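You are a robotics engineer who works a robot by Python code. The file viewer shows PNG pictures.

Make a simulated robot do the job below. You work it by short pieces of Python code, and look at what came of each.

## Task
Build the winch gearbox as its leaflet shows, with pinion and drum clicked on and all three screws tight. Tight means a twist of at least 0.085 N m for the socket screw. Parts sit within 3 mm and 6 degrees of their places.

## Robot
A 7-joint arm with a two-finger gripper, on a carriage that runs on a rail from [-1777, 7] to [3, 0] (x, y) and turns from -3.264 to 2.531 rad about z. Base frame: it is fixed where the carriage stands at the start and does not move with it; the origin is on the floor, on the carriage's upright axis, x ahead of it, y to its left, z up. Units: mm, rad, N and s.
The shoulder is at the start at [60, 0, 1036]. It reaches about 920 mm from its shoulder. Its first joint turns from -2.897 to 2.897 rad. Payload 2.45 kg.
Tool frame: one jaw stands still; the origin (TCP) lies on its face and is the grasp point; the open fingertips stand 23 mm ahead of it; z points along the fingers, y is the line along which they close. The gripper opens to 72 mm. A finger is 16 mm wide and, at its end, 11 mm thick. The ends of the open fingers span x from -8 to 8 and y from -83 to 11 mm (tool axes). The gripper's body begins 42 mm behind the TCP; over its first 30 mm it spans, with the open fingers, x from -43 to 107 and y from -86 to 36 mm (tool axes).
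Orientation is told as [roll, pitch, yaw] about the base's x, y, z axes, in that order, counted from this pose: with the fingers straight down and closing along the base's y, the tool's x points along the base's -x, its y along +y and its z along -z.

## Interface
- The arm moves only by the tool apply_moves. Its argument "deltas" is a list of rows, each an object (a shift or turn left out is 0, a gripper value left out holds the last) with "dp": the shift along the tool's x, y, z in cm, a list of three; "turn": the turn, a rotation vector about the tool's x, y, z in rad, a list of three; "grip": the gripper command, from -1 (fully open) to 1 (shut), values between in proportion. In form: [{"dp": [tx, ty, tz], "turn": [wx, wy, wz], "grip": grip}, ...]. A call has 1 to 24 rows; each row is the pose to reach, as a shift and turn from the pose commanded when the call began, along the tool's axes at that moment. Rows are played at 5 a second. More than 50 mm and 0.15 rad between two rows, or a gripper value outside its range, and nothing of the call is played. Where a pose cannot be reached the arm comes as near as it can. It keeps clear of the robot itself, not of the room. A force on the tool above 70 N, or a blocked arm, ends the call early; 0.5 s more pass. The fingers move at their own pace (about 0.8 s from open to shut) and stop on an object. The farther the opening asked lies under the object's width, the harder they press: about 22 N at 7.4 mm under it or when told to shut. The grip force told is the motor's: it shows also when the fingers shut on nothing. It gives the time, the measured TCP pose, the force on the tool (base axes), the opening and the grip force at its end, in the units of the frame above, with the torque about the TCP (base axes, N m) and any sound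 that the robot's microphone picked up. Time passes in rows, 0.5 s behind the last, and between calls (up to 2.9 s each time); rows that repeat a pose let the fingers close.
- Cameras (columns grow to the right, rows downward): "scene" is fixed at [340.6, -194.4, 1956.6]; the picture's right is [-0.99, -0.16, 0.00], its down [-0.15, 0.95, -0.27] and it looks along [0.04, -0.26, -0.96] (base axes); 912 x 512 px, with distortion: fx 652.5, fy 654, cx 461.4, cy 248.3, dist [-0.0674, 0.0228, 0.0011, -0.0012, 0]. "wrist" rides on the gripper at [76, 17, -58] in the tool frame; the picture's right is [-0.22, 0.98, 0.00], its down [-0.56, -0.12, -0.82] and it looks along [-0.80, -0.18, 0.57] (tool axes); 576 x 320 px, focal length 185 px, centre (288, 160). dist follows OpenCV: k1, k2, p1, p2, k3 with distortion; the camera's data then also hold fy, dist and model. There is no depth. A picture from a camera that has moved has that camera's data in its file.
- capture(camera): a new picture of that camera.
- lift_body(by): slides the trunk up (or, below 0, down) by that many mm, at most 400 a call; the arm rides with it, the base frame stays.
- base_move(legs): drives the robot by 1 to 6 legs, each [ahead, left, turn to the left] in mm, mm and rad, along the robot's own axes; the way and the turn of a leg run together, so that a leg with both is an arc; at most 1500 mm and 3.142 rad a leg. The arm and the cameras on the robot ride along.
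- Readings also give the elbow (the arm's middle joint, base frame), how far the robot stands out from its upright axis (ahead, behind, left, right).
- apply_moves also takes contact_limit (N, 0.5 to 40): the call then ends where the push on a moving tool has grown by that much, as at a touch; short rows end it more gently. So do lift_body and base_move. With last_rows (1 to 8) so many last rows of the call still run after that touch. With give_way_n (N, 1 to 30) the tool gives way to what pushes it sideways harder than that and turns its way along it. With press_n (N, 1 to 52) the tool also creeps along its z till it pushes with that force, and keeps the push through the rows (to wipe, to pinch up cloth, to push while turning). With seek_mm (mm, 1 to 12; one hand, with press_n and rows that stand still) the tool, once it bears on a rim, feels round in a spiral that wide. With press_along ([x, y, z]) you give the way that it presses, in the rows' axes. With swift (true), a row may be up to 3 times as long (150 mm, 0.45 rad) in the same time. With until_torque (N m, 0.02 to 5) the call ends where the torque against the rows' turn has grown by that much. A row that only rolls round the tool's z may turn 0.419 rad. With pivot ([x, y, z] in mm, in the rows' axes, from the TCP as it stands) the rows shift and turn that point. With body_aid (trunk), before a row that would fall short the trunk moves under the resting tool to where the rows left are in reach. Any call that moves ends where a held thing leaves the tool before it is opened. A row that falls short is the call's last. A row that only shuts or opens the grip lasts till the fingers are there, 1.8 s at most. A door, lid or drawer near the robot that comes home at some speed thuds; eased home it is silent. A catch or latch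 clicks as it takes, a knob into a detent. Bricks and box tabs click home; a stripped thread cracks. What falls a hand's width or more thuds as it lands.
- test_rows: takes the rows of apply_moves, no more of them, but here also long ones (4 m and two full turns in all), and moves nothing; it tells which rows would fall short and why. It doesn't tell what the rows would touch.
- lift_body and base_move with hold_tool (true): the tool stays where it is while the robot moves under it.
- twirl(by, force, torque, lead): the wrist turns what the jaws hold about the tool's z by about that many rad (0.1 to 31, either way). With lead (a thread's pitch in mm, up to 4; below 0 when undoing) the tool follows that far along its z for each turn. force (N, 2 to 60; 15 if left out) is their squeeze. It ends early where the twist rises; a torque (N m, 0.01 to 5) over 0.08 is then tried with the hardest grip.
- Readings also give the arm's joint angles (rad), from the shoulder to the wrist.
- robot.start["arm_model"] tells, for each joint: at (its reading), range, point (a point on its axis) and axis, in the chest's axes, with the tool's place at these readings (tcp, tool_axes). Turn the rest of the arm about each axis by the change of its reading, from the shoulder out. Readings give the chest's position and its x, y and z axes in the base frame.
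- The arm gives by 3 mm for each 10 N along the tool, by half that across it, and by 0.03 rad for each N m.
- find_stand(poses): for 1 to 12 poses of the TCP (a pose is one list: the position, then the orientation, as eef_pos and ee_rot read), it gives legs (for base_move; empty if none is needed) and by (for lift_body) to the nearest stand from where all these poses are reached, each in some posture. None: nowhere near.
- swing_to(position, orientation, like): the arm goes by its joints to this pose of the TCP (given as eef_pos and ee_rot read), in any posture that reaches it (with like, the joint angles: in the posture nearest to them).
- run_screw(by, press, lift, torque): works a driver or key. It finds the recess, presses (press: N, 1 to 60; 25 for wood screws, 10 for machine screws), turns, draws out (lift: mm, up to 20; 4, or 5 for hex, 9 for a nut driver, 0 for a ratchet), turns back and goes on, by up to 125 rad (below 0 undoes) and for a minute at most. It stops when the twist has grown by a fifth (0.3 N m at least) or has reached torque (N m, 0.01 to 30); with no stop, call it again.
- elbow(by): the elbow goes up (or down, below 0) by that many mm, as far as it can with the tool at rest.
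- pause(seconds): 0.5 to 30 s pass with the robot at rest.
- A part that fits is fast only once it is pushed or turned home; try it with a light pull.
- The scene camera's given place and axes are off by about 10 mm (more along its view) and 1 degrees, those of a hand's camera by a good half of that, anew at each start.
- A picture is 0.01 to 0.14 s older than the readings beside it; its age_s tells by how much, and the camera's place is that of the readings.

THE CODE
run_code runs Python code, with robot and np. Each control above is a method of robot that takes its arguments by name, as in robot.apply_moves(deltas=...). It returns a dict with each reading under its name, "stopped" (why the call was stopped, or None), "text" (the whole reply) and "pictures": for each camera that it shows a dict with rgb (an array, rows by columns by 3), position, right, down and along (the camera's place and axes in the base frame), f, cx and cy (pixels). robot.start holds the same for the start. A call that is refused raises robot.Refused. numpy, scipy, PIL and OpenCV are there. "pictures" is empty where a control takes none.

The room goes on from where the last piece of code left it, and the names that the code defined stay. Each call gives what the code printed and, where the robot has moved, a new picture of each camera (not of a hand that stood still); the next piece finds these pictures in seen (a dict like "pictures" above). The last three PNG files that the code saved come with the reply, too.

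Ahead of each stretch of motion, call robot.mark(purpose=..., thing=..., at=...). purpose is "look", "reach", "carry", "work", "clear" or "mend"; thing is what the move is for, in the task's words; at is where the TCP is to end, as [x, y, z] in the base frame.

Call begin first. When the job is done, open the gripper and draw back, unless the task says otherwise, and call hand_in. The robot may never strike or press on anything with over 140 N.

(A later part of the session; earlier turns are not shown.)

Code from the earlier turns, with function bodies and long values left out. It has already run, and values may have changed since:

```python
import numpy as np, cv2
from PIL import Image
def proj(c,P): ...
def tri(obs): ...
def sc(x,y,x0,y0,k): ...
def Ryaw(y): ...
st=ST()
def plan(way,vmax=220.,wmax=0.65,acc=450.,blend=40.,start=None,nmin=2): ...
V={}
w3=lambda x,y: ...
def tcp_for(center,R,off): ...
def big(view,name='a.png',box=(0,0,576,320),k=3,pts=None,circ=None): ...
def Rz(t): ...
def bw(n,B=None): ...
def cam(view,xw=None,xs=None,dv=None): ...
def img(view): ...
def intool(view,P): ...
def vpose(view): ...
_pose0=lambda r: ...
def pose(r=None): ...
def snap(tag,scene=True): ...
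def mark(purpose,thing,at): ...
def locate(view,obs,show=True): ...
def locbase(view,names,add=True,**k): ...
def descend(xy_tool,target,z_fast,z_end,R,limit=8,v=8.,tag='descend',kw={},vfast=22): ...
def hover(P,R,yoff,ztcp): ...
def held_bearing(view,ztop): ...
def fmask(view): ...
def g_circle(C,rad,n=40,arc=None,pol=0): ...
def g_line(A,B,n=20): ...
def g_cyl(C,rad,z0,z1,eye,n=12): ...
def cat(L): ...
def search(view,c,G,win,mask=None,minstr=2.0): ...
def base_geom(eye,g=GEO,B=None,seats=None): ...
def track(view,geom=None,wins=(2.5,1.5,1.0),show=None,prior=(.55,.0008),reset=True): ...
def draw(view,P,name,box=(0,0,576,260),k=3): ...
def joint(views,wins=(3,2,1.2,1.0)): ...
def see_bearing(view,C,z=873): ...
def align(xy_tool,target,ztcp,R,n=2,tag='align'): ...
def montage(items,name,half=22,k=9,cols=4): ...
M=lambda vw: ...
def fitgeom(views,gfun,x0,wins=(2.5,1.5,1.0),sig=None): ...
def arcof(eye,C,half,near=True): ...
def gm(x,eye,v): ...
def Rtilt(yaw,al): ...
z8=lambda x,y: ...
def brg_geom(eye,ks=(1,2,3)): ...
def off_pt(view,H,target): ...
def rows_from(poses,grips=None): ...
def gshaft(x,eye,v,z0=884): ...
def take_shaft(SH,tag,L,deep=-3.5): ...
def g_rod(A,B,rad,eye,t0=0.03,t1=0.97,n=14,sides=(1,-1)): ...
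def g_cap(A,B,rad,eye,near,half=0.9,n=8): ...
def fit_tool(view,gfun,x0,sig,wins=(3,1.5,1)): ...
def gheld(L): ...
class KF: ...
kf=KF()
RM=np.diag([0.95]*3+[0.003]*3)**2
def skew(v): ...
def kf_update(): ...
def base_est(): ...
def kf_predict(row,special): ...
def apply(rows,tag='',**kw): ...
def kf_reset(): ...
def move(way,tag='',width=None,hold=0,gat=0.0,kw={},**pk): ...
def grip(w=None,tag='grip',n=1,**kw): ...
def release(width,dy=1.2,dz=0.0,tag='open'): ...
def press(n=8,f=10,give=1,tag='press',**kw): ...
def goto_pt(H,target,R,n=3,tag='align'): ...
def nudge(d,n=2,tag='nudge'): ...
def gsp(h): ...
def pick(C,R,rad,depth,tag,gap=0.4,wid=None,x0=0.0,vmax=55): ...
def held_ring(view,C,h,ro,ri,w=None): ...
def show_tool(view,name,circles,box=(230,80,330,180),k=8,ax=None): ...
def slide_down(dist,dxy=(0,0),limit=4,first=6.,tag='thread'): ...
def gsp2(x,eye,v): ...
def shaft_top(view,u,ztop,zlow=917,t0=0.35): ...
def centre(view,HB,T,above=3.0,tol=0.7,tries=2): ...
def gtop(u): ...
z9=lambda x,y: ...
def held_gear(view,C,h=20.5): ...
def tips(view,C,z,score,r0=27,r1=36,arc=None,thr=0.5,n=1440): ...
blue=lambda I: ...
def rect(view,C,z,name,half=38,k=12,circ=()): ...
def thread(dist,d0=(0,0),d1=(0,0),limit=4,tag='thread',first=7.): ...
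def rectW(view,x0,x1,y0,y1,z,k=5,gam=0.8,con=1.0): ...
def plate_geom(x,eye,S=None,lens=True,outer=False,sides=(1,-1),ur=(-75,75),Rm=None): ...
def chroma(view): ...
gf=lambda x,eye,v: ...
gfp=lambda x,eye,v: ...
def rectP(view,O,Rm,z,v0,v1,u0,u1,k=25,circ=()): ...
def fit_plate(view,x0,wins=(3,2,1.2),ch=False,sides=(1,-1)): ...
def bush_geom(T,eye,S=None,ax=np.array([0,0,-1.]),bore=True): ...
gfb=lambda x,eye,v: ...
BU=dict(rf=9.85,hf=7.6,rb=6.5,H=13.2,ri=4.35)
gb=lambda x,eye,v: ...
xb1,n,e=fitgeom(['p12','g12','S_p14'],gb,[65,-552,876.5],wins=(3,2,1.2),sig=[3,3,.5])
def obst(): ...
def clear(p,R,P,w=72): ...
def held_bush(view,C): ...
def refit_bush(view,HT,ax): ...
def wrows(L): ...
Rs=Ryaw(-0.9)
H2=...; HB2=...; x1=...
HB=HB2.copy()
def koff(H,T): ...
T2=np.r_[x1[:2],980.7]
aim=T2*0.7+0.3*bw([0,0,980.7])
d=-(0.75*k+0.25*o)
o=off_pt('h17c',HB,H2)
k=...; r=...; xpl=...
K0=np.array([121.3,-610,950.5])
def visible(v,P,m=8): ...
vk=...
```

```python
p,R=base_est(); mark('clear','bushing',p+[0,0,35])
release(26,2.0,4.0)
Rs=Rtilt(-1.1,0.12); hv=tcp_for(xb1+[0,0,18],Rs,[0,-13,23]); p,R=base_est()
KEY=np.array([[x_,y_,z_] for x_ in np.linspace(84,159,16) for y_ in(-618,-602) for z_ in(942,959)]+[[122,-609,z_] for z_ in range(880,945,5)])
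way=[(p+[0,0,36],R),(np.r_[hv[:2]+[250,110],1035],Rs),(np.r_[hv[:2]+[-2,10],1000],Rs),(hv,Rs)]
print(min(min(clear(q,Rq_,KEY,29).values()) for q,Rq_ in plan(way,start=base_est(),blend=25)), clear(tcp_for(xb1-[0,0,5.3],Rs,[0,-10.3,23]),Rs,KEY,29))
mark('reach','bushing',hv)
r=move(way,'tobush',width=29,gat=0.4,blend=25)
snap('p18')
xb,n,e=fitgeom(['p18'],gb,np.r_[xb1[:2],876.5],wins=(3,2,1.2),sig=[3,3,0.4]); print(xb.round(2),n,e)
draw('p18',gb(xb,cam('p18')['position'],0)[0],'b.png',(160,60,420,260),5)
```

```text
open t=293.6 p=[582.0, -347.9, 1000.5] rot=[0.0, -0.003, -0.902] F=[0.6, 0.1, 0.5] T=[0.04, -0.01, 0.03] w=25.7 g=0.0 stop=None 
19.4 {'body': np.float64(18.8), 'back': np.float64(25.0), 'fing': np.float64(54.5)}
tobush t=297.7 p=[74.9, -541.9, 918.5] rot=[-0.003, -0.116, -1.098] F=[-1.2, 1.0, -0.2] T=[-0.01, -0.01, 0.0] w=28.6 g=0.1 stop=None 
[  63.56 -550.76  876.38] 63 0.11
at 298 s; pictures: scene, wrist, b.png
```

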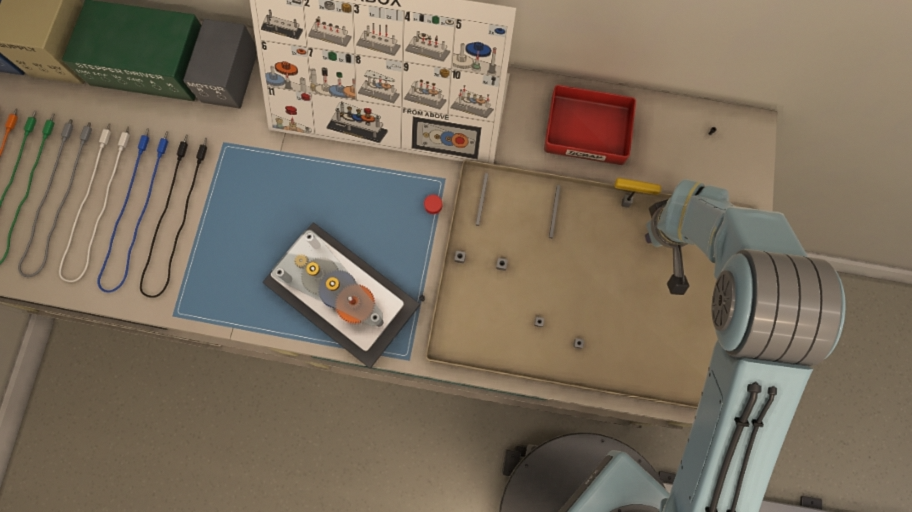

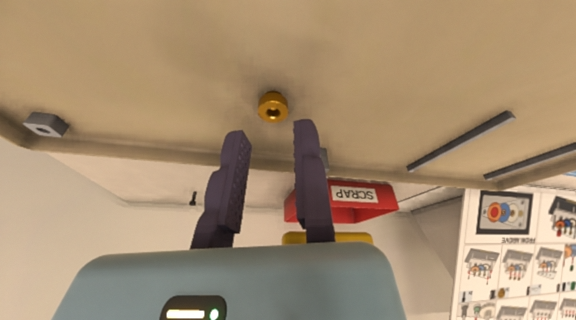

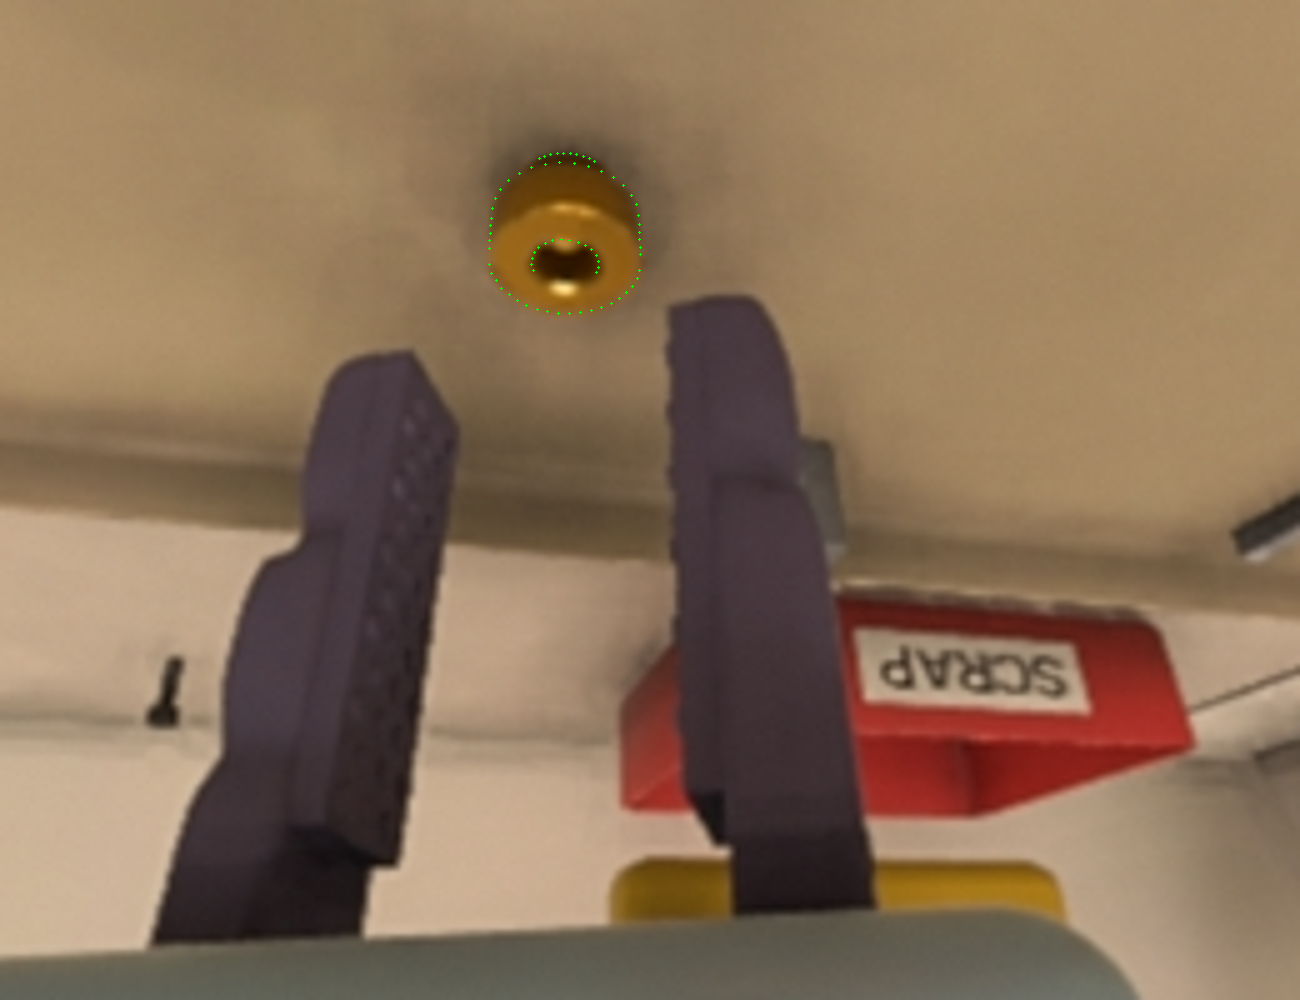

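```python
mark('reach','bushing',tcp_for(xb-[0,0,5.8],Rs,[0,-10.3,23]))
pick(xb,Rs,9.9,5.8,'g18')
HT,HB=held_bush('g18',xb)
T3=bw([0,40,994.5]); p,R=base_est()
if abs(HT[0])<4 and 17.5<st.r['width']<20:
    a=tcp_for(T3+[0,0,10],Rs,HB); mark('carry','bushing',tcp_for(bw([0,40,967.7]),Rs,HB))
    r=move([(np.r_[p[:2]+[-2,10],975],Rs),(np.r_[p[:2]+[130,80],1050],Rs),(np.r_[a[:2],1050],Rs),(a,Rs)],'carry',blend=25)
    snap('h18',False); track('h18'); x1=shaft_top('h18',40,994.5,t0=0.75)
    HT2,HB2=refit_bush('h18',HT,(HB-HT)/13.2); print(HB.round(2),HB2.round(2))
    xpl=fit_plate('h18',xpl); H3=xpl[:3]+Rz(xpl[3])@[0,40,0]
    print('to shaft',off_pt('h18',HB2,x1).round(2),'kf',koff(HB2,x1).round(2),'to hole',off_pt('h18',HB2,H3).round(2))
    big('h18','b.png',(200,40,360,170),7,circ=[(x1,4),(H3,7.35)])
    show_tool('h18','a.png',[(HT2,BU['rf']),(HT2,BU['ri']),(HB2,BU['rb'])])
```

```text
down t=299.0 p=[72.5, -544.5, 894.8] rot=[0.003, -0.117, -1.098] F=[0.1, -0.2, 0.2] T=[-0.05, -0.05, 0.04] w=28.6 g=0.0 stop=None 
grip t=299.7 p=[72.1, -544.5, 894.7] rot=[0.005, -0.117, -1.098] F=[-0.1, 0.8, -0.1] T=[0.0, -0.01, 0.01] w=18.8 g=21.3 stop=None mean force: [0.11, 0.18, -0.18]
prior [  0.01 -10.29  17.48] held top [ 1.2  -9.93 17.58] 29 0.51
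carry t=303.5 p=[549.6, -337.5, 1035.0] rot=[0.004, -0.121, -1.103] F=[-0.1, -0.2, -0.5] T=[0.02, 0.03, -0.02] w=18.8 g=22.0 stop=None 
track h18 [-0.22  0.96  0.59] [ 0.2 -0.1  0.6] n 214 med px 0.21
shaft top off [ 0.78  1.12 -0.27] 40 0.1
bush [-1.139 -9.485 17.101 -0.     0.005] 42 0.13
[  2.75 -10.    30.69] [ 0.41 -9.49 30.21]
plate [ 574.401 -356.704  973.164    1.095] 250 0.2 post off: [array([-0.52, -0.54]), array([-0.27, -0.48]), array([-0.27, -0.59])]
to shaft [ 2.18 -4.15 11.82] kf [ 1.72 -3.77 11.65] to hole [ 3.23 -3.68 32.88]
at 304 s; pictures: scene, wrist, b.png, a.png
```

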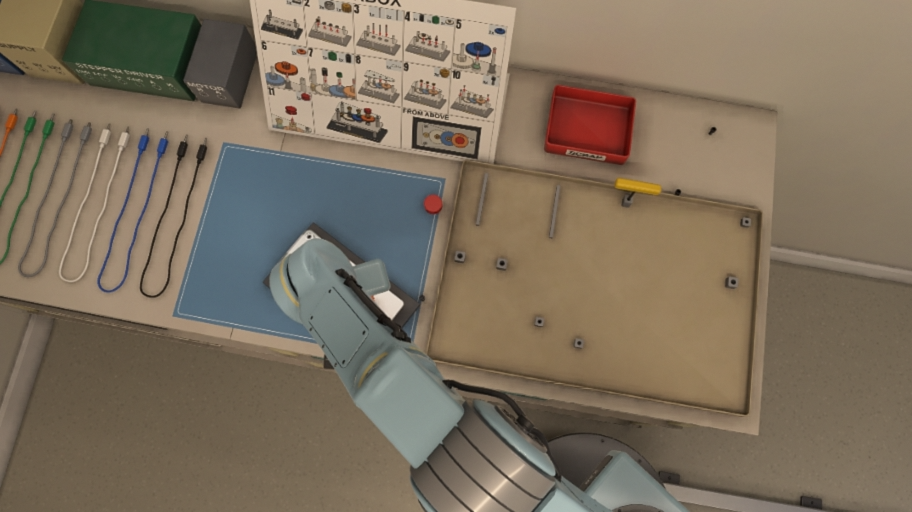

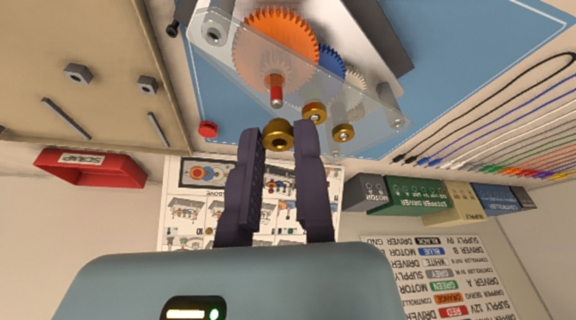

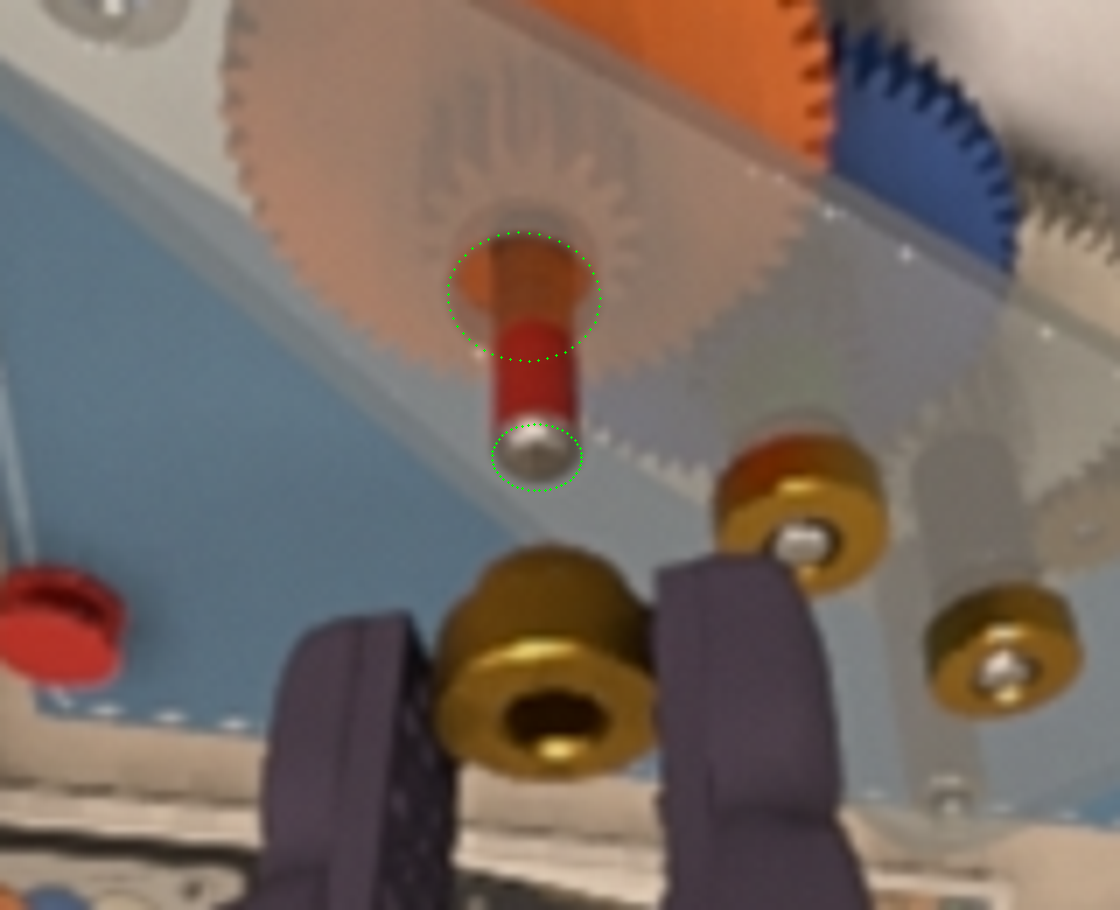

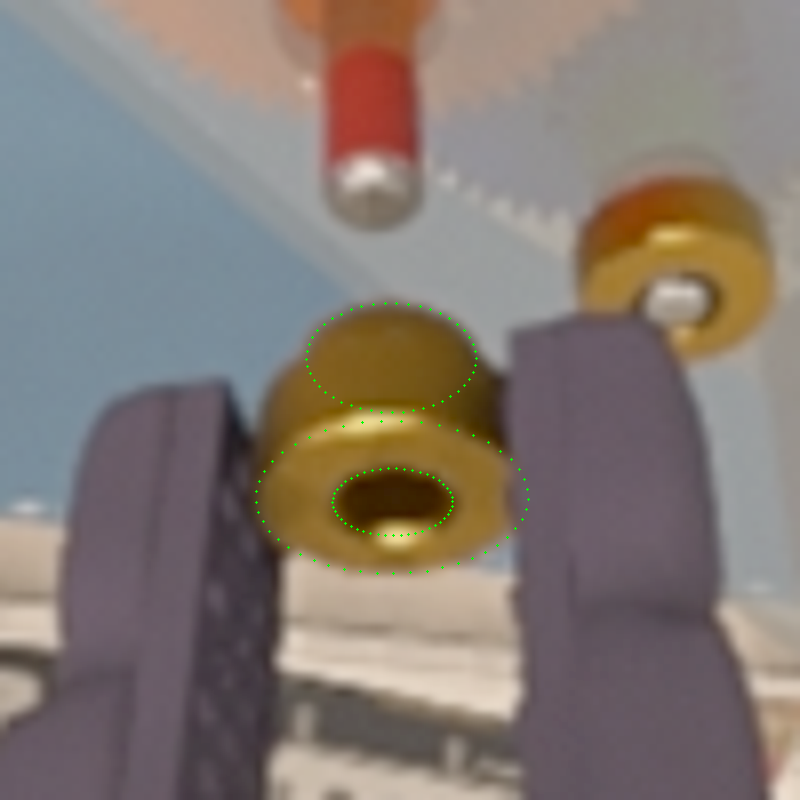

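```python
HB=HB2+[-0.15,0,0.2]; T3=np.r_[x1[:2],994.5]; aim=T3*0.8+0.2*np.r_[H3[:2],994.5]
k=koff(HB,aim); o=off_pt('h18',HB,aim); d=-(0.75*k+0.25*o); d[2]+=3.2
nudge(d,n=3); snap('h18b',False); track('h18b'); o=off_pt('h18b',HB,T3); k=koff(HB,T3); print('to shaft',o.round(2),'kf',k.round(2))
if np.hypot(*o[:2])<1.4:
    e=-(0.5*k+0.4*o); tgt=(H3+bw([0,40,973.3]))/2; f=-koff(HB,tgt); D=-f[2]-2.2
    r=apply(wrows([(e[0],e[1],-1),(e[0],e[1],-3),(e[0],e[1],-6),(e[0],e[1],-10),((e[0]+f[0])/2,(e[1]+f[1])/2,-15),(f[0],f[1],-19),(f[0],f[1],-D)]),'on',contact_limit=3)
    snap('h18c',False); track('h18c'); o=off_pt('h18c',HB,H3); print('to hole',o.round(2),'kf',koff(HB,H3).round(2))
```

```text
nudge t=304.5 p=[545.3, -329.9, 1026.0] rot=[0.004, -0.119, -1.099] F=[0.5, 0.6, -0.9] T=[0.02, -0.01, 0.02] w=18.8 g=21.9 stop=None 
track h18b [0.1  0.16 0.89] [ 0.  -0.4  0.4] n 225 med px 0.23
to shaft [-1.13 -0.07  1.94] kf [-0.68 -0.02  2.68]
on t=306.4 p=[545.7, -331.7, 1004.6] rot=[0.004, -0.119, -1.099] F=[-0.1, -0.4, -0.7] T=[0.04, 0.0, -0.03] w=18.8 g=22.1 stop=None 
track h18c [0.01 0.53 0.58] [-0.1 -0.2  0.2] n 217 med px 0.21
to hole [-0.62  0.45  1.75] kf [-0.1  -0.07  2.12]
at 306 s; pictures: scene, wrist
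```

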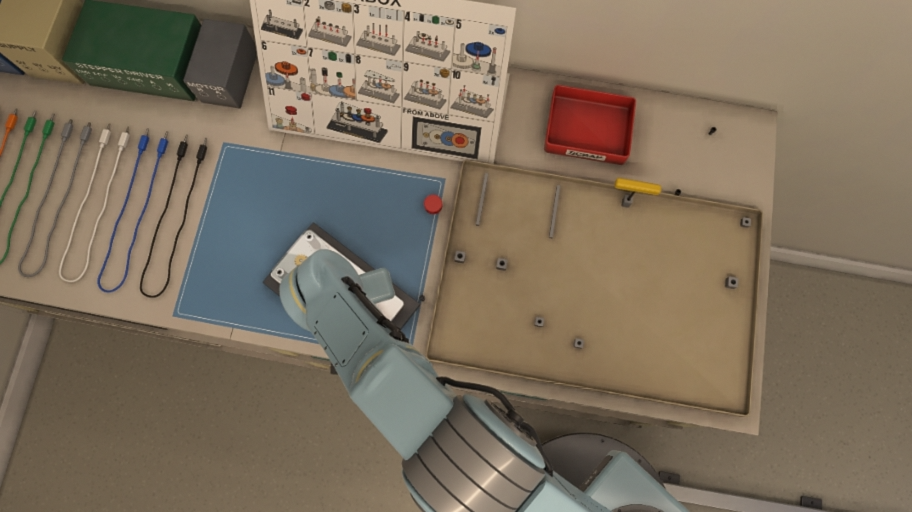

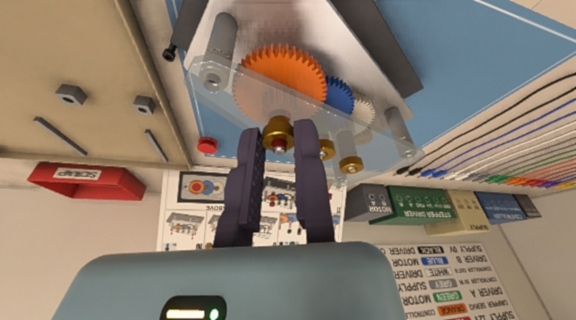

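```python
mark('work','bushing',tcp_for(bw([0,40,967.7]),Rs,HB))
dn=[float(q) for q in base_est()[1].T@[0,0,-1.]]
r=apply(wrows([(0.45,-0.5,0)]*7),'press',press_n=6,press_along=dn)
snap('i18',False); track('i18'); print('to hole',off_pt('i18',HB,H3).round(2)); xpl=fit_plate('i18',xpl)
big('i18','b.png',(160,30,440,200),5,circ=[(xpl[:3]+Rz(xpl[3])@q,3.6) for q in([0,83.1,0],[36,-82.3,0],[-36,-82.3,0])])
```

```text
press t=308.0 p=[546.5, -331.4, 998.5] rot=[0.002, -0.119, -1.099] F=[-0.7, 0.4, 4.2] T=[-0.02, 0.09, -0.02] w=18.8 g=21.8 stop=None mean force: [-0.04, 0.02, 3.83]
track i18 [-0.09  0.39  0.39] [ 0.2 -0.1  0.2] n 211 med px 0.2
to hole [-0.22 -0.54 -4.86]
plate [ 573.566 -356.45   973.139    1.095] 190 0.36 post off: [array([-0.37, -1.39]), array([-0.11, -1.34]), array([-0.11, -1.45])]
at 308 s; pictures: scene, wrist, b.png
```

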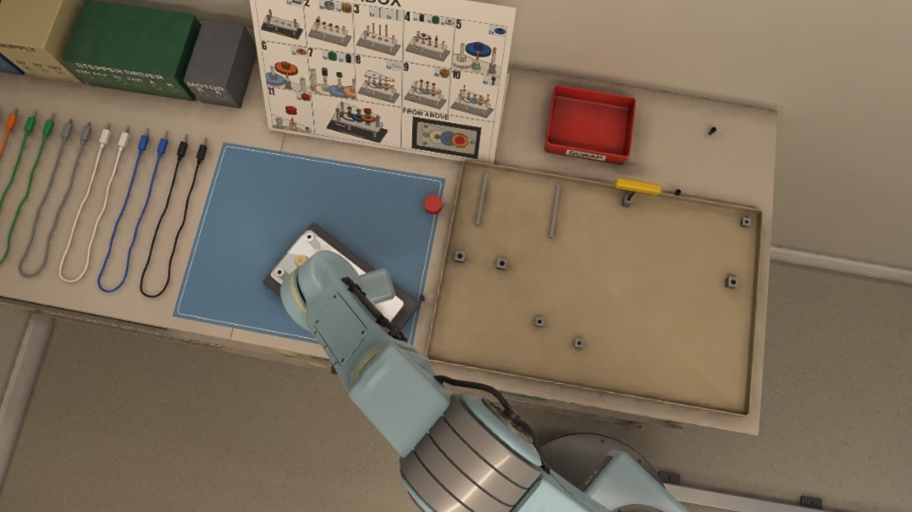

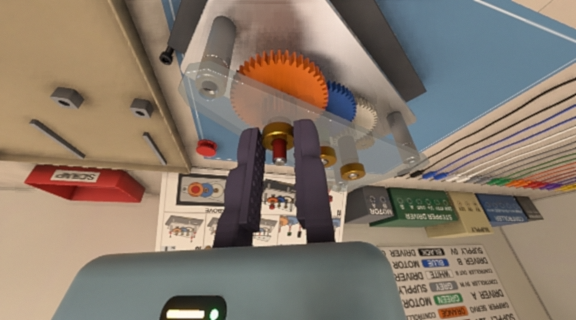

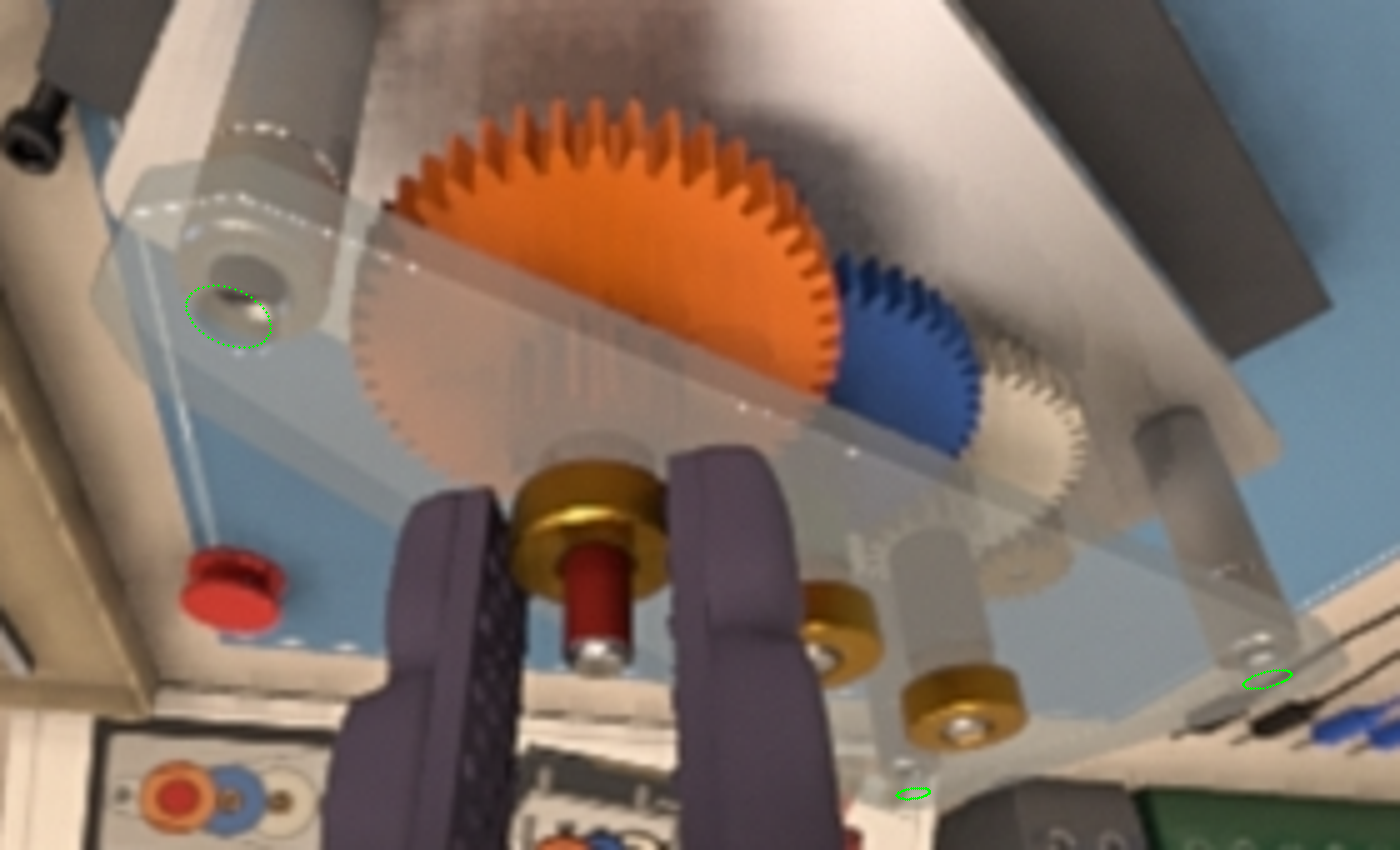

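```python
am=robot.start['arm_model']; print(am if len(str(am))<2500 else str(am)[:2500])
print(st.r['text'])
S3=np.array([444.3,-377.4,880.9]); S2=np.array([36,-639.6,881.]); S1=np.array([-21,-774,880.5])
for nm,P in[('3',S3),('2',S2),('1',S1)]:
    vk=sorted([(float(np.linalg.norm(cam(v)['position']-P).round()),v) for v in V if not v.endswith('C') and visible(v,P)]); print(nm,vk[:10])
montage([(v,S3-[0,0,8]) for v in ['p16','g13','p13','p11']],'a.png',half=32,k=6)
```

```text
{'at': [0.8601, -0.33109, -1.08402, 2.12581, -0.71716, 1.41145, -2.20418], 'range': [[-2.86234, 2.86234], [-1.46608, 2.05949], [-2.56563, 2.56563], [0.03491, 2.56563], [-2.86234, 2.86234], [-2.86234, 2.86234], [-3.00197, 3.00197]], 'point': [[60.0, 0.0, -168.4], [60.0, 0.0, 0.0], [34.2, 30.0, 115.1], [-40.7, 65.1, 389.7], [-77.3, -39.1, 385.2], [-124.1, -238.5, 303.9], [-124.1, -238.5, 233.9]], 'axis': [[0.0, 0.0, -1.0], [0.7579, 0.6524, 0.0], [-0.2121, 0.2464, 0.9457], [0.8998, -0.3283, 0.2873], [-0.2122, -0.9048, -0.3691], [0.698, -0.5125, -0.5002], [0.0, 0.0, -1.0]], 'slides': [False, False, False, False, False, False, False], 'tcp': [-124.1, -238.5, 122.3], 'tool_axes': [[-1.0, -0.0001, 0.0], [-0.0001, 1.0, 0.0], [0.0, 0.0, -1.0]]}
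time: 308.0
eef_pos: [546.5, -331.4, 998.5]
ee_rot: [0.002, -0.119, -1.099]
contact_force: [-0.7, 0.4, 4.2]
mean force: [-0.04, 0.02, 3.83]
torque: [-0.02, 0.09, -0.02]
width: 18.8
grip_force: 21.8
joint angles: [-0.182, 0.749, -0.194, 1.6, -0.106, 0.817, 0.276]
elbow: [326.6, -157.1, 1373.1]
joints allow a turn about the tool's z of: [4.538, -3.84]
trunk travel left (down, up): [-585.0, 5.0]
robot x, y, heading: [-0.7, 2.3, -0.584]
stands out: [679.0, 1733.0, 223.0, 1183.0]
chest position: [-1.3, -0.1, 1102.1]
chest axes: [[0.8369, -0.5473, 0.0003], [0.5473, 0.8369, 0.0], [-0.0002, 0.0001, 1.0]]
3 [(119.0, 'g1'), (137.0, 'p16'), (144.0, 'v15'), (156.0, 'g13'), (158.0, 'g11'), (169.0, 'p11'), (172.0, 'p13'), (195.0, 'i8'), (204.0, 'i14'), (211.0, 'i11')]
2 [(216.0, 'p4'), (247.0, 'g7'), (250.0, 'g17'), (260.0, 'p17'), (269.0, 'p7'), (406.0, 'p3'), (414.0, 'v1'), (422.0, 'g6'), (432.0, 'p6'), (446.0, 'g11')]
1 [(99.0, 'g10'), (115.0, 'p10'), (322.0, 'g18'), (346.0, 'g4'), (352.0, 'p4'), (362.0, 'g7'), (377.0, 'p7'), (393.0, 'g17'), (400.0, 'p17'), (442.0, 'p14')]
at 308 s; pictures: a.png
```

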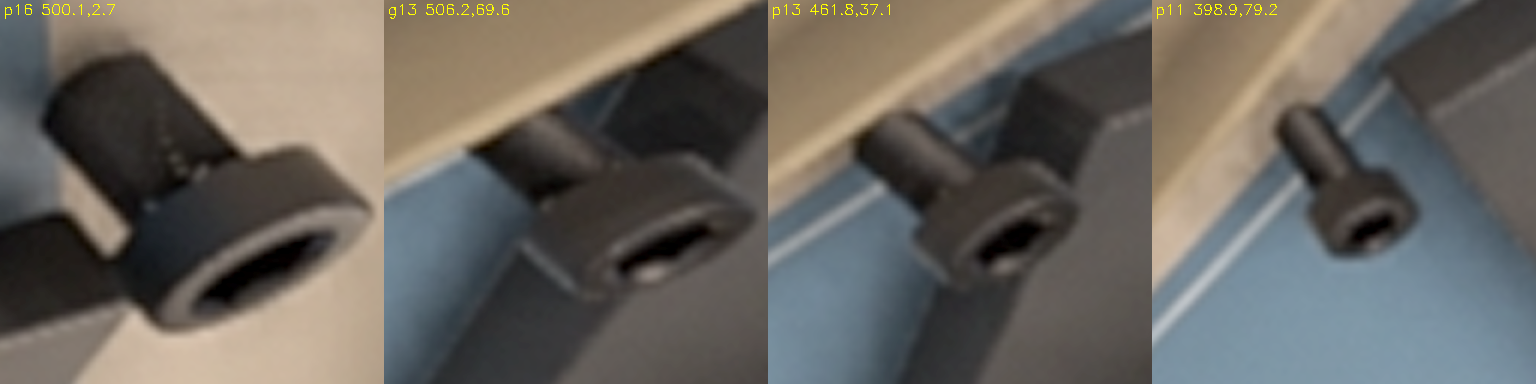

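```python
SC=dict(rh=5.,hh=5.5,rs=3.,L=20.5)
def screw_geom(T,eye,S=None,ax=np.array([0,0,-1.]),tip=True,shank=True):
    S=S or SC; T=np.array(T[:3]); F=T+S['hh']*ax; B=T+S['L']*ax
    d=eye-F; h=-(d@ax); s=np.linalg.norm(d+h*ax)/h; hid=min(0.8,(S['rh']/s+0.8)/(S['L']-S['hh']))
    L=[g_cap(T,F,S['rh']-0.15,eye,False,1.4,18),g_rod(T,F,S['rh'],eye,0.15,0.85,6)]
    for sg in(1,-1):
        G=g_cap(F,T,S['rh'],eye,True,1.45,21); L.append(tuple(q[:5] if sg>0 else q[-5:] for q in G))
    if shank: L.append(g_rod(F,B,S['rs'],eye,hid,0.92,10))
    if tip: L.append(g_cap(B,T,S['rs']-0.2,eye,True,1.0,8))
    return cat(L)
gfs=lambda x,eye,v: screw_geom(x,eye,dict(rh=x[3],hh=x[4],rs=x[5],L=x[6]),tip=v not in('g13','p13'))
x,n,e=fitgeom(['p16','g13','p13','p11','g11'],gfs,np.r_[S3,4.6,5,2.7,20.5],wins=(3.5,2.5,1.5,1.2),sig=[3,3,3,1,2,1,3]); print(x.round(2),n,e); xs3=x.copy()
x1_,n,e=fitgeom(['p10','g10','g18','p18'],gfs,np.r_[S1,x[3:]],wins=(4,2.5,1.5,1.2),sig=[3,3,3,.3,.5,.3,1]); print(x1_.round(2),n,e); xs1=x1_.copy()
tiles=[]
for v,xx in [('p16',xs3),('p11',xs3),('g10',xs1),('p10',xs1)]:
    u,v_=proj(cam(v),xx[:3]-[0,0,8])[0]; u=min(max(u,32),543); v_=min(max(v_,32),287); draw(v,gfs(xx,cam(v)['position'],v)[0],'t.png',(int(u)-32,int(v_)-32,int(u)+32,int(v_)+32),6); tiles.append(np.array(Image.open('t.png')))
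Image.fromarray(np.hstack(tiles)).save('t.png')
```

```text
[ 444.5  -377.23  880.93    4.76    5.66    2.81   20.75] 295 0.29
[ -21.44 -773.59  880.82    4.65    4.51    2.82   20.67] 213 0.21
at 308 s; pictures: t.png
```

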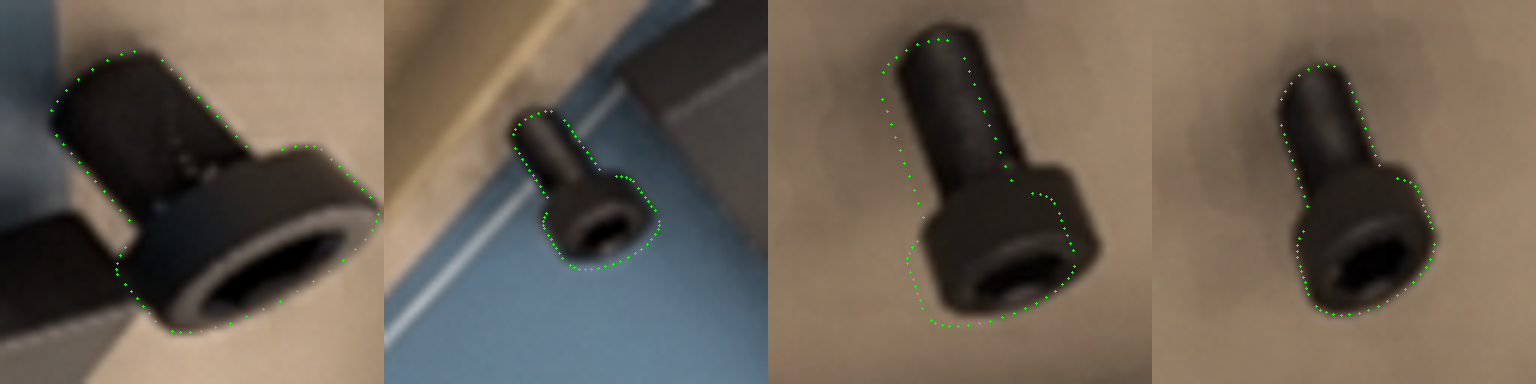

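```python
SC=dict(rh=4.55,hh=5.1,rs=2.7,L=20.8)
gs=lambda x,eye,v: screw_geom(x,eye)
OB=np.vstack([obst(),[bw([v,96,z]) for v in np.arange(-50,51,4.) for z in(909,915)],[[417,y_,880] for y_ in np.arange(-450,-300,4.)]])
Rs=Ryaw(0.6); hv=tcp_for(xs3[:3]+[0,0,14],Rs,[0,-9,23])
p,R=base_est(); mark('clear','bushing',p+[0,0,40])
release(26,2.0,3.5); p,R=base_est()
way=[(p+[0,0,36],R),(np.r_[hv[:2]+[-5,-4],1036],Rs),(hv,Rs)]
cl=[clear(q,Rq_,OB,22) for q,Rq_ in plan(way,start=base_est(),blend=20)][2:]; print({k:min(c[k] for c in cl) for k in cl[0]},clear(tcp_for(xs3[:3]-[0,0,5.5],Rs,[0,-7,23]),Rs,OB,20))
if min(min(c.values()) for c in cl)>6:
    mark('reach','screw',hv)
    r=move(way,'toscrew',width=20,gat=0.3,blend=20)
    snap('p19'); track('p19')
    xs,n,e=fitgeom(['p19'],gs,xs3[:3],wins=(3,2,1.2),sig=[3,3,0.3]); print(xs.round(2),n,e)
    draw('p19',gs(xs,cam('p19')['position'],0)[0],'b.png',(230,60,330,160),8)
```

```text
open t=308.7 p=[547.4, -330.4, 999.3] rot=[0.002, -0.119, -1.099] F=[0.4, -0.1, 0.5] T=[0.0, 0.04, -0.02] w=25.7 g=0.0 stop=None 
{'body': np.float64(21.5), 'back': np.float64(27.2), 'fing': np.float64(16.3)} {'body': np.float64(21.5), 'back': np.float64(21.5), 'fing': np.float64(7.9)}
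toscrew t=313.2 p=[438.8, -369.6, 918.2] rot=[-0.001, -0.002, 0.596] F=[1.1, 0.5, 0.3] T=[0.01, 0.02, 0.0] w=19.5 g=0.0 stop=None 
track p19 [ 0.3  -0.24  0.12] [ 0.1  0.1 -0.1] n 45 med px 0.25
[ 444.39 -377.07  880.82] 60 0.3
at 313 s; pictures: scene, wrist, b.png
```

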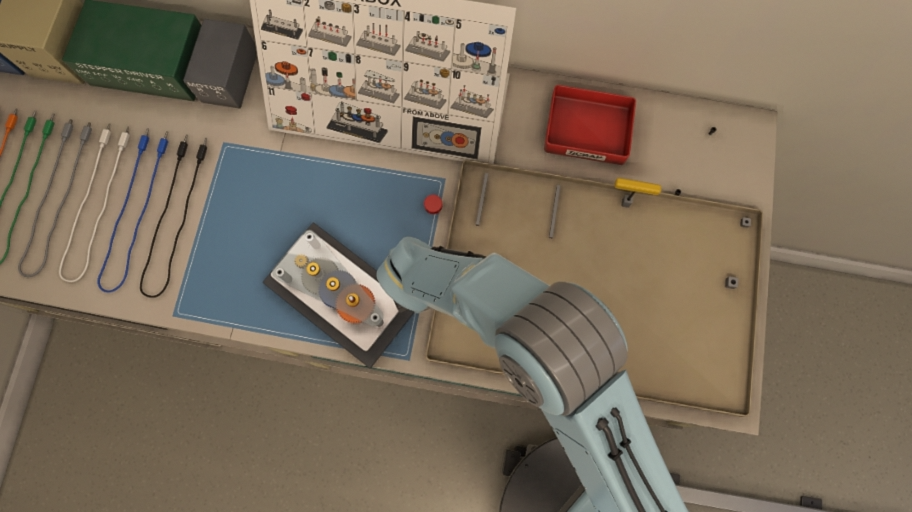

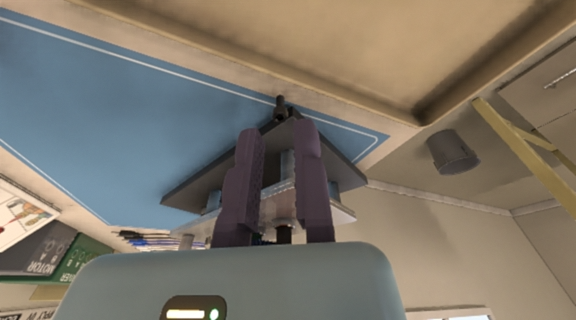

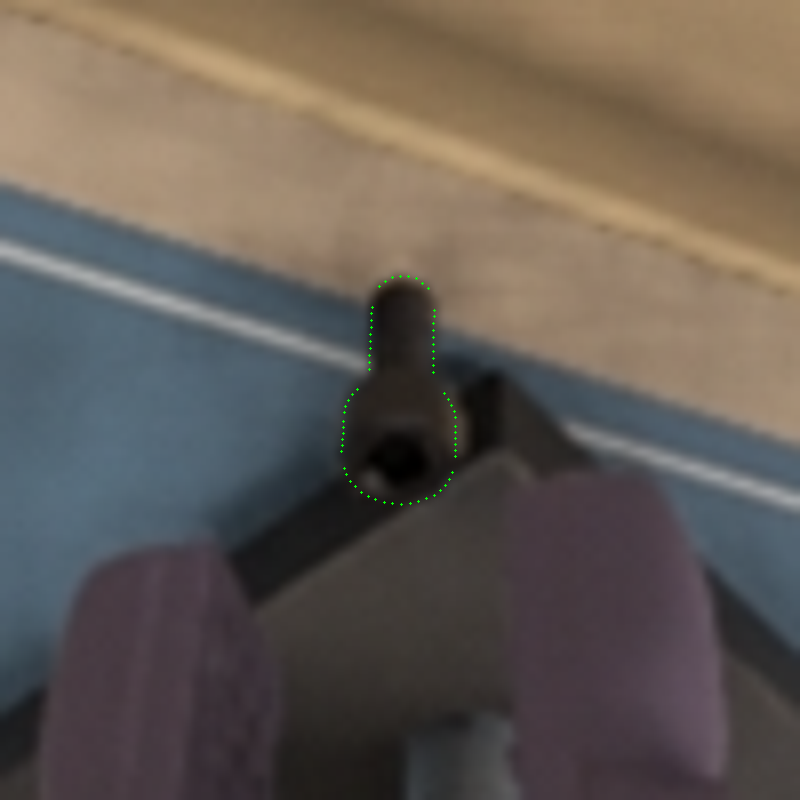

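```python
Pc,res=tri([(cam('p19'),*sc(512,450,230,60,8)),(cam('p16'),*w3(1568,160))]); print(Pc.round(1),res,(Rs.T@(Pc-xs)).round(1))
dep=5.0 if Pc[2]<873.5 else 4.3
b=tcp_for(xs-[0,0,dep],Rs,[0,-6.8,23]); mark('reach','screw',b)
move([(b+Rs@[0,1.2,0]+[0,0,7],Rs),(b,Rs)],'down',vmax=45,blend=3)
snap('q19',False)
xs_,n,e=fitgeom(['q19'],gs,xs,wins=(3,2,1.2),sig=[3,3,0.4]); print(xs_.round(2),n,e,'in tool',intool('q19',xs_).round(2))
draw('q19',gs(xs_,cam('q19')['position'],0)[0],'b.png',(230,80,330,180),8)
```

```text
[ 446.9 -366.   872. ] [array([-0. , -0.1]), array([-0.1,  0.1])] [-8.3  7.8  8.9]
down t=314.3 p=[441.0, -372.9, 899.2] rot=[-0.001, -0.002, 0.596] F=[0.8, -0.3, 0.3] T=[-0.03, -0.01, -0.01] w=19.5 g=0.0 stop=None 
[ 444.42 -376.58  880.79] 42 0.21 in tool [-0.51 -6.04 18.08]
at 314 s; pictures: scene, wrist, b.png
```

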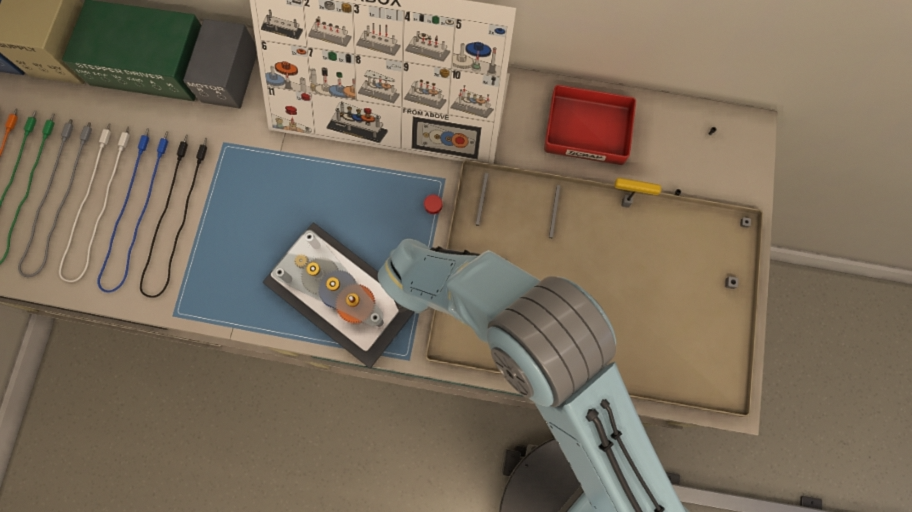

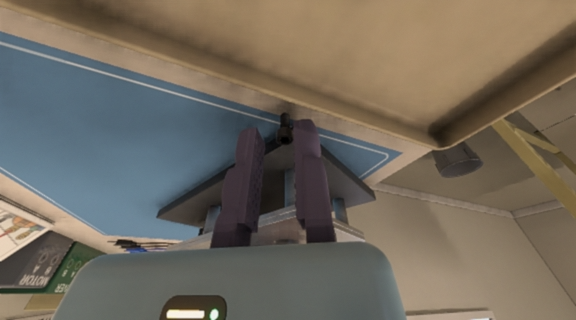

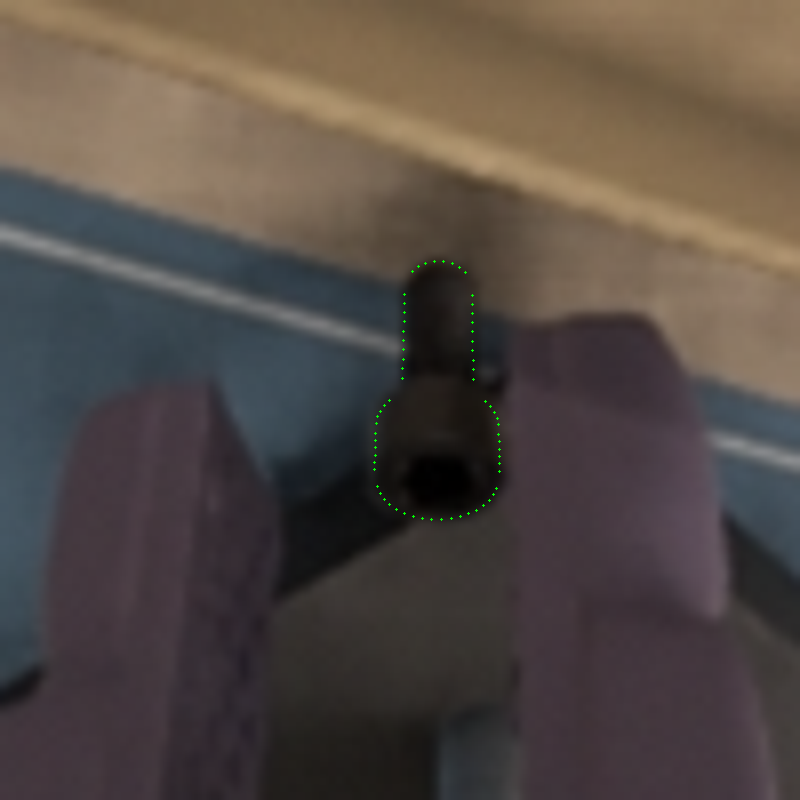

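```python
def held_screw(view,T0,ax0,sig=(1,0.7,0.4,0.08,0.05),show='a.png'):
    def un(x): a=ax0+[x[3],x[4],0]; return np.array(x[:3]),a/np.linalg.norm(a)
    def g(x,eye):
        T,a=un(x); F=T+SC['hh']*a; B=T+SC['L']*a
        return cat([g_cap(T,F,SC['rh']-0.15,eye,False,0.9,12),g_rod(F,B,SC['rs'],eye,0.4,0.92,12),g_cap(B,T,SC['rs']-0.2,eye,True,1.1,10),g_rod(T,F,SC['rh'],eye,0.2,0.9,5,sides=(-1,))])
    x,n,e=fit_tool(view,g,np.r_[T0,0,0],sig,wins=(3,2,1.2)); T,a=un(x); print('screw top',T.round(2),'axis',a.round(3),n,e)
    if show:
        box=(250,95,320,165); k=11; o=np.array(Image.fromarray(img(view)[box[1]:box[3],box[0]:box[2]]).resize((70*k,70*k),Image.BICUBIC)); o=(255*(o/255.)**0.55).astype(np.uint8)
        for q in (proj(cam('T'),cat([g(x,cam('T')['position']),g_cap(T,T+a,2.3,cam('T')['position'],True,np.pi,16)])[0])+0.5-box[:2])*k: cv2.circle(o,(int(q[0]),int(q[1])),1,(0,255,0),-1)
        Image.fromarray(o).save(show)
    return T,a
apply([{'dp':[-0.04,-0.1,0]},{'dp':[-0.04,-0.1,0],'grip':1.0},{'dp':[-0.04,-0.1,0]}],'grip'); snap('g19',False)
t=intool('g19',xs_); print(t.round(2))
ST,SA=held_screw('g19',[t[0],-V['g19']['width']/2,t[2]],np.array([0,0,1.]))
```

```text
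grip t=315.4 p=[442.0, -373.4, 899.9] rot=[-0.003, 0.0, 0.596] F=[0.0, -1.2, 1.4] T=[-0.01, -0.02, 0.02] w=9.0 g=22.0 stop=None mean force: [0.56, -0.25, 1.47]
[ 0.52 -4.57 19.29]
screw top [ 0.26 -4.41 19.06] axis [-0.021  0.023  1.   ] 51 0.16
at 315 s; pictures: scene, wrist, a.png
```

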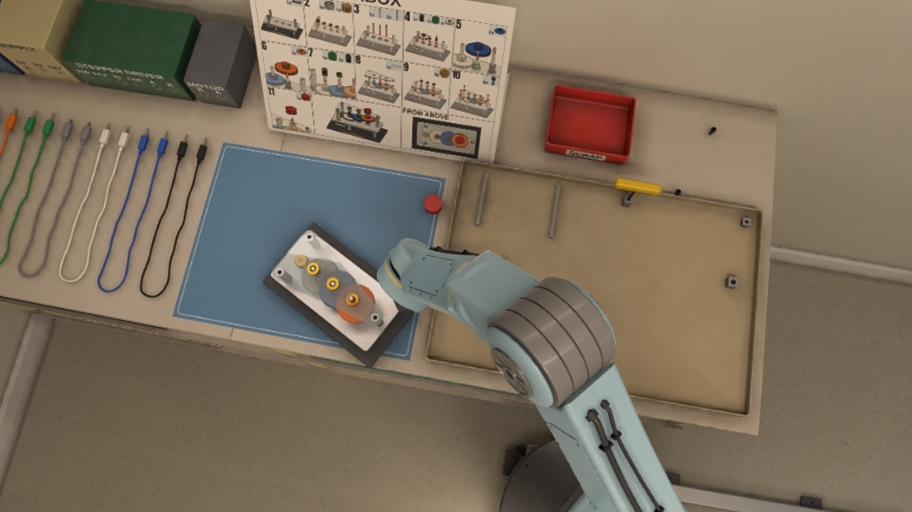

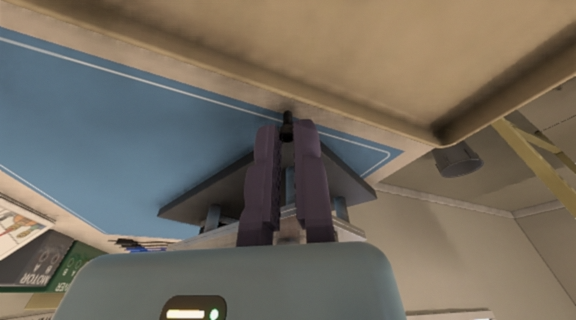

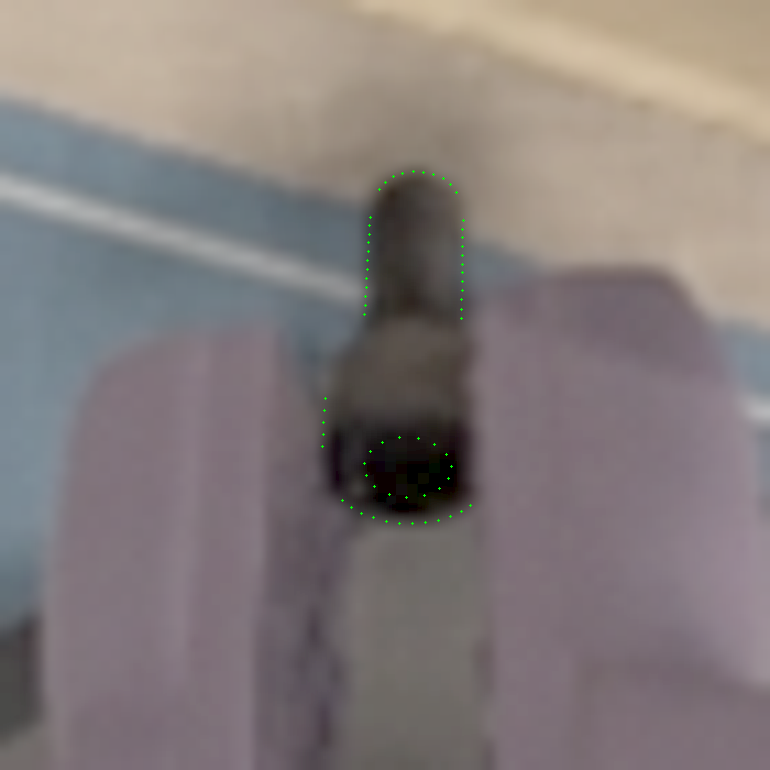

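```python
def plate2(x,eye):
    Rm=Rz(x[3]); O=np.array(x[:3]); w=lambda v,u,z: O+Rm@[v,u,z]; L=[plate_geom(x,eye,lens=False)]
    for u in(-40,0,40):
        T=w(0,u,7.6); F=w(0,u,0); L+=[g_rod(T,F,9.85,eye,0.15,0.85,6),g_cap(F,T,9.85,eye,True,1.3,12)]
        if u<40: L.append(g_cap(T,F,9.85,eye,False,1.4,14))
    return cat(L)
PP=dict(N=[0,83.1],L=[36,-82.3],R=[-36,-82.3])
def fit_plate2(view,x0,wins=(2.5,1.5,1.1)):
    x,n,e=fitgeom([view],lambda x,eye,v: plate2(x,eye),x0,wins=wins,sig=[2,2,0.15,.01]); Rm=Rz(x[3])
    print('plate',x.round(3),n,e,'hole-post (world):',{k:(x[:3]+Rm@np.r_[q,0]-bw(np.r_[q,0]))[:2].round(2) for k,q in PP.items()}); return x
HB=ST+SC['L']*SA; PN=bw([0,83.1,973.3]); p,R=base_est()
a=tcp_for(PN+[0,0,8],Rs,HB); mark('carry','screw',tcp_for(PN-[0,0,8],Rs,HB))
r=move([(np.r_[p[:2]+[-3,-2],1034],Rs),(np.r_[a[:2],1034],Rs),(a,Rs)],'carry',blend=22,vmax=170)
snap('h19',False); track('h19'); ST,SA=held_screw('h19',ST,SA); HB=ST+SC['L']*SA
xpl=fit_plate2('h19',np.r_[574.3,-357.0,973.3,1.096])
print('to post',off_pt('h19',HB,PN).round(2),'kf',koff(HB,PN).round(2))
draw('h19',cat([plate2(xpl,cam('h19')['position']),g_circle(xpl[:3]+Rz(xpl[3])@[0,83.1,0],3.6,24)])[0],'b.png',(110,40,360,200),6)
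```

```text
carry t=317.6 p=[498.9, -315.9, 1019.5] rot=[-0.001, -0.002, 0.596] F=[-0.4, -0.5, -0.3] T=[0.01, 0.03, -0.02] w=9.0 g=22.6 stop=None 
track h19 [-0.32  0.52  0.01] [-0.  -0.1  0.6] n 241 med px 0.3
screw top [ 0.24 -4.4  19.2 ] axis [-0.026  0.019  0.999] 51 0.09
plate [ 574.761 -357.116  973.17     1.099] 163 0.17 hole-post (world): {'N': array([-0.02,  0.02]), 'L': array([0.08, 0.38]), 'R': array([0.21, 0.31])}
to post [-0.35  0.76  6.  ] kf [0.03 0.25 7.26]
at 318 s; pictures: scene, wrist, a.png, b.png
```

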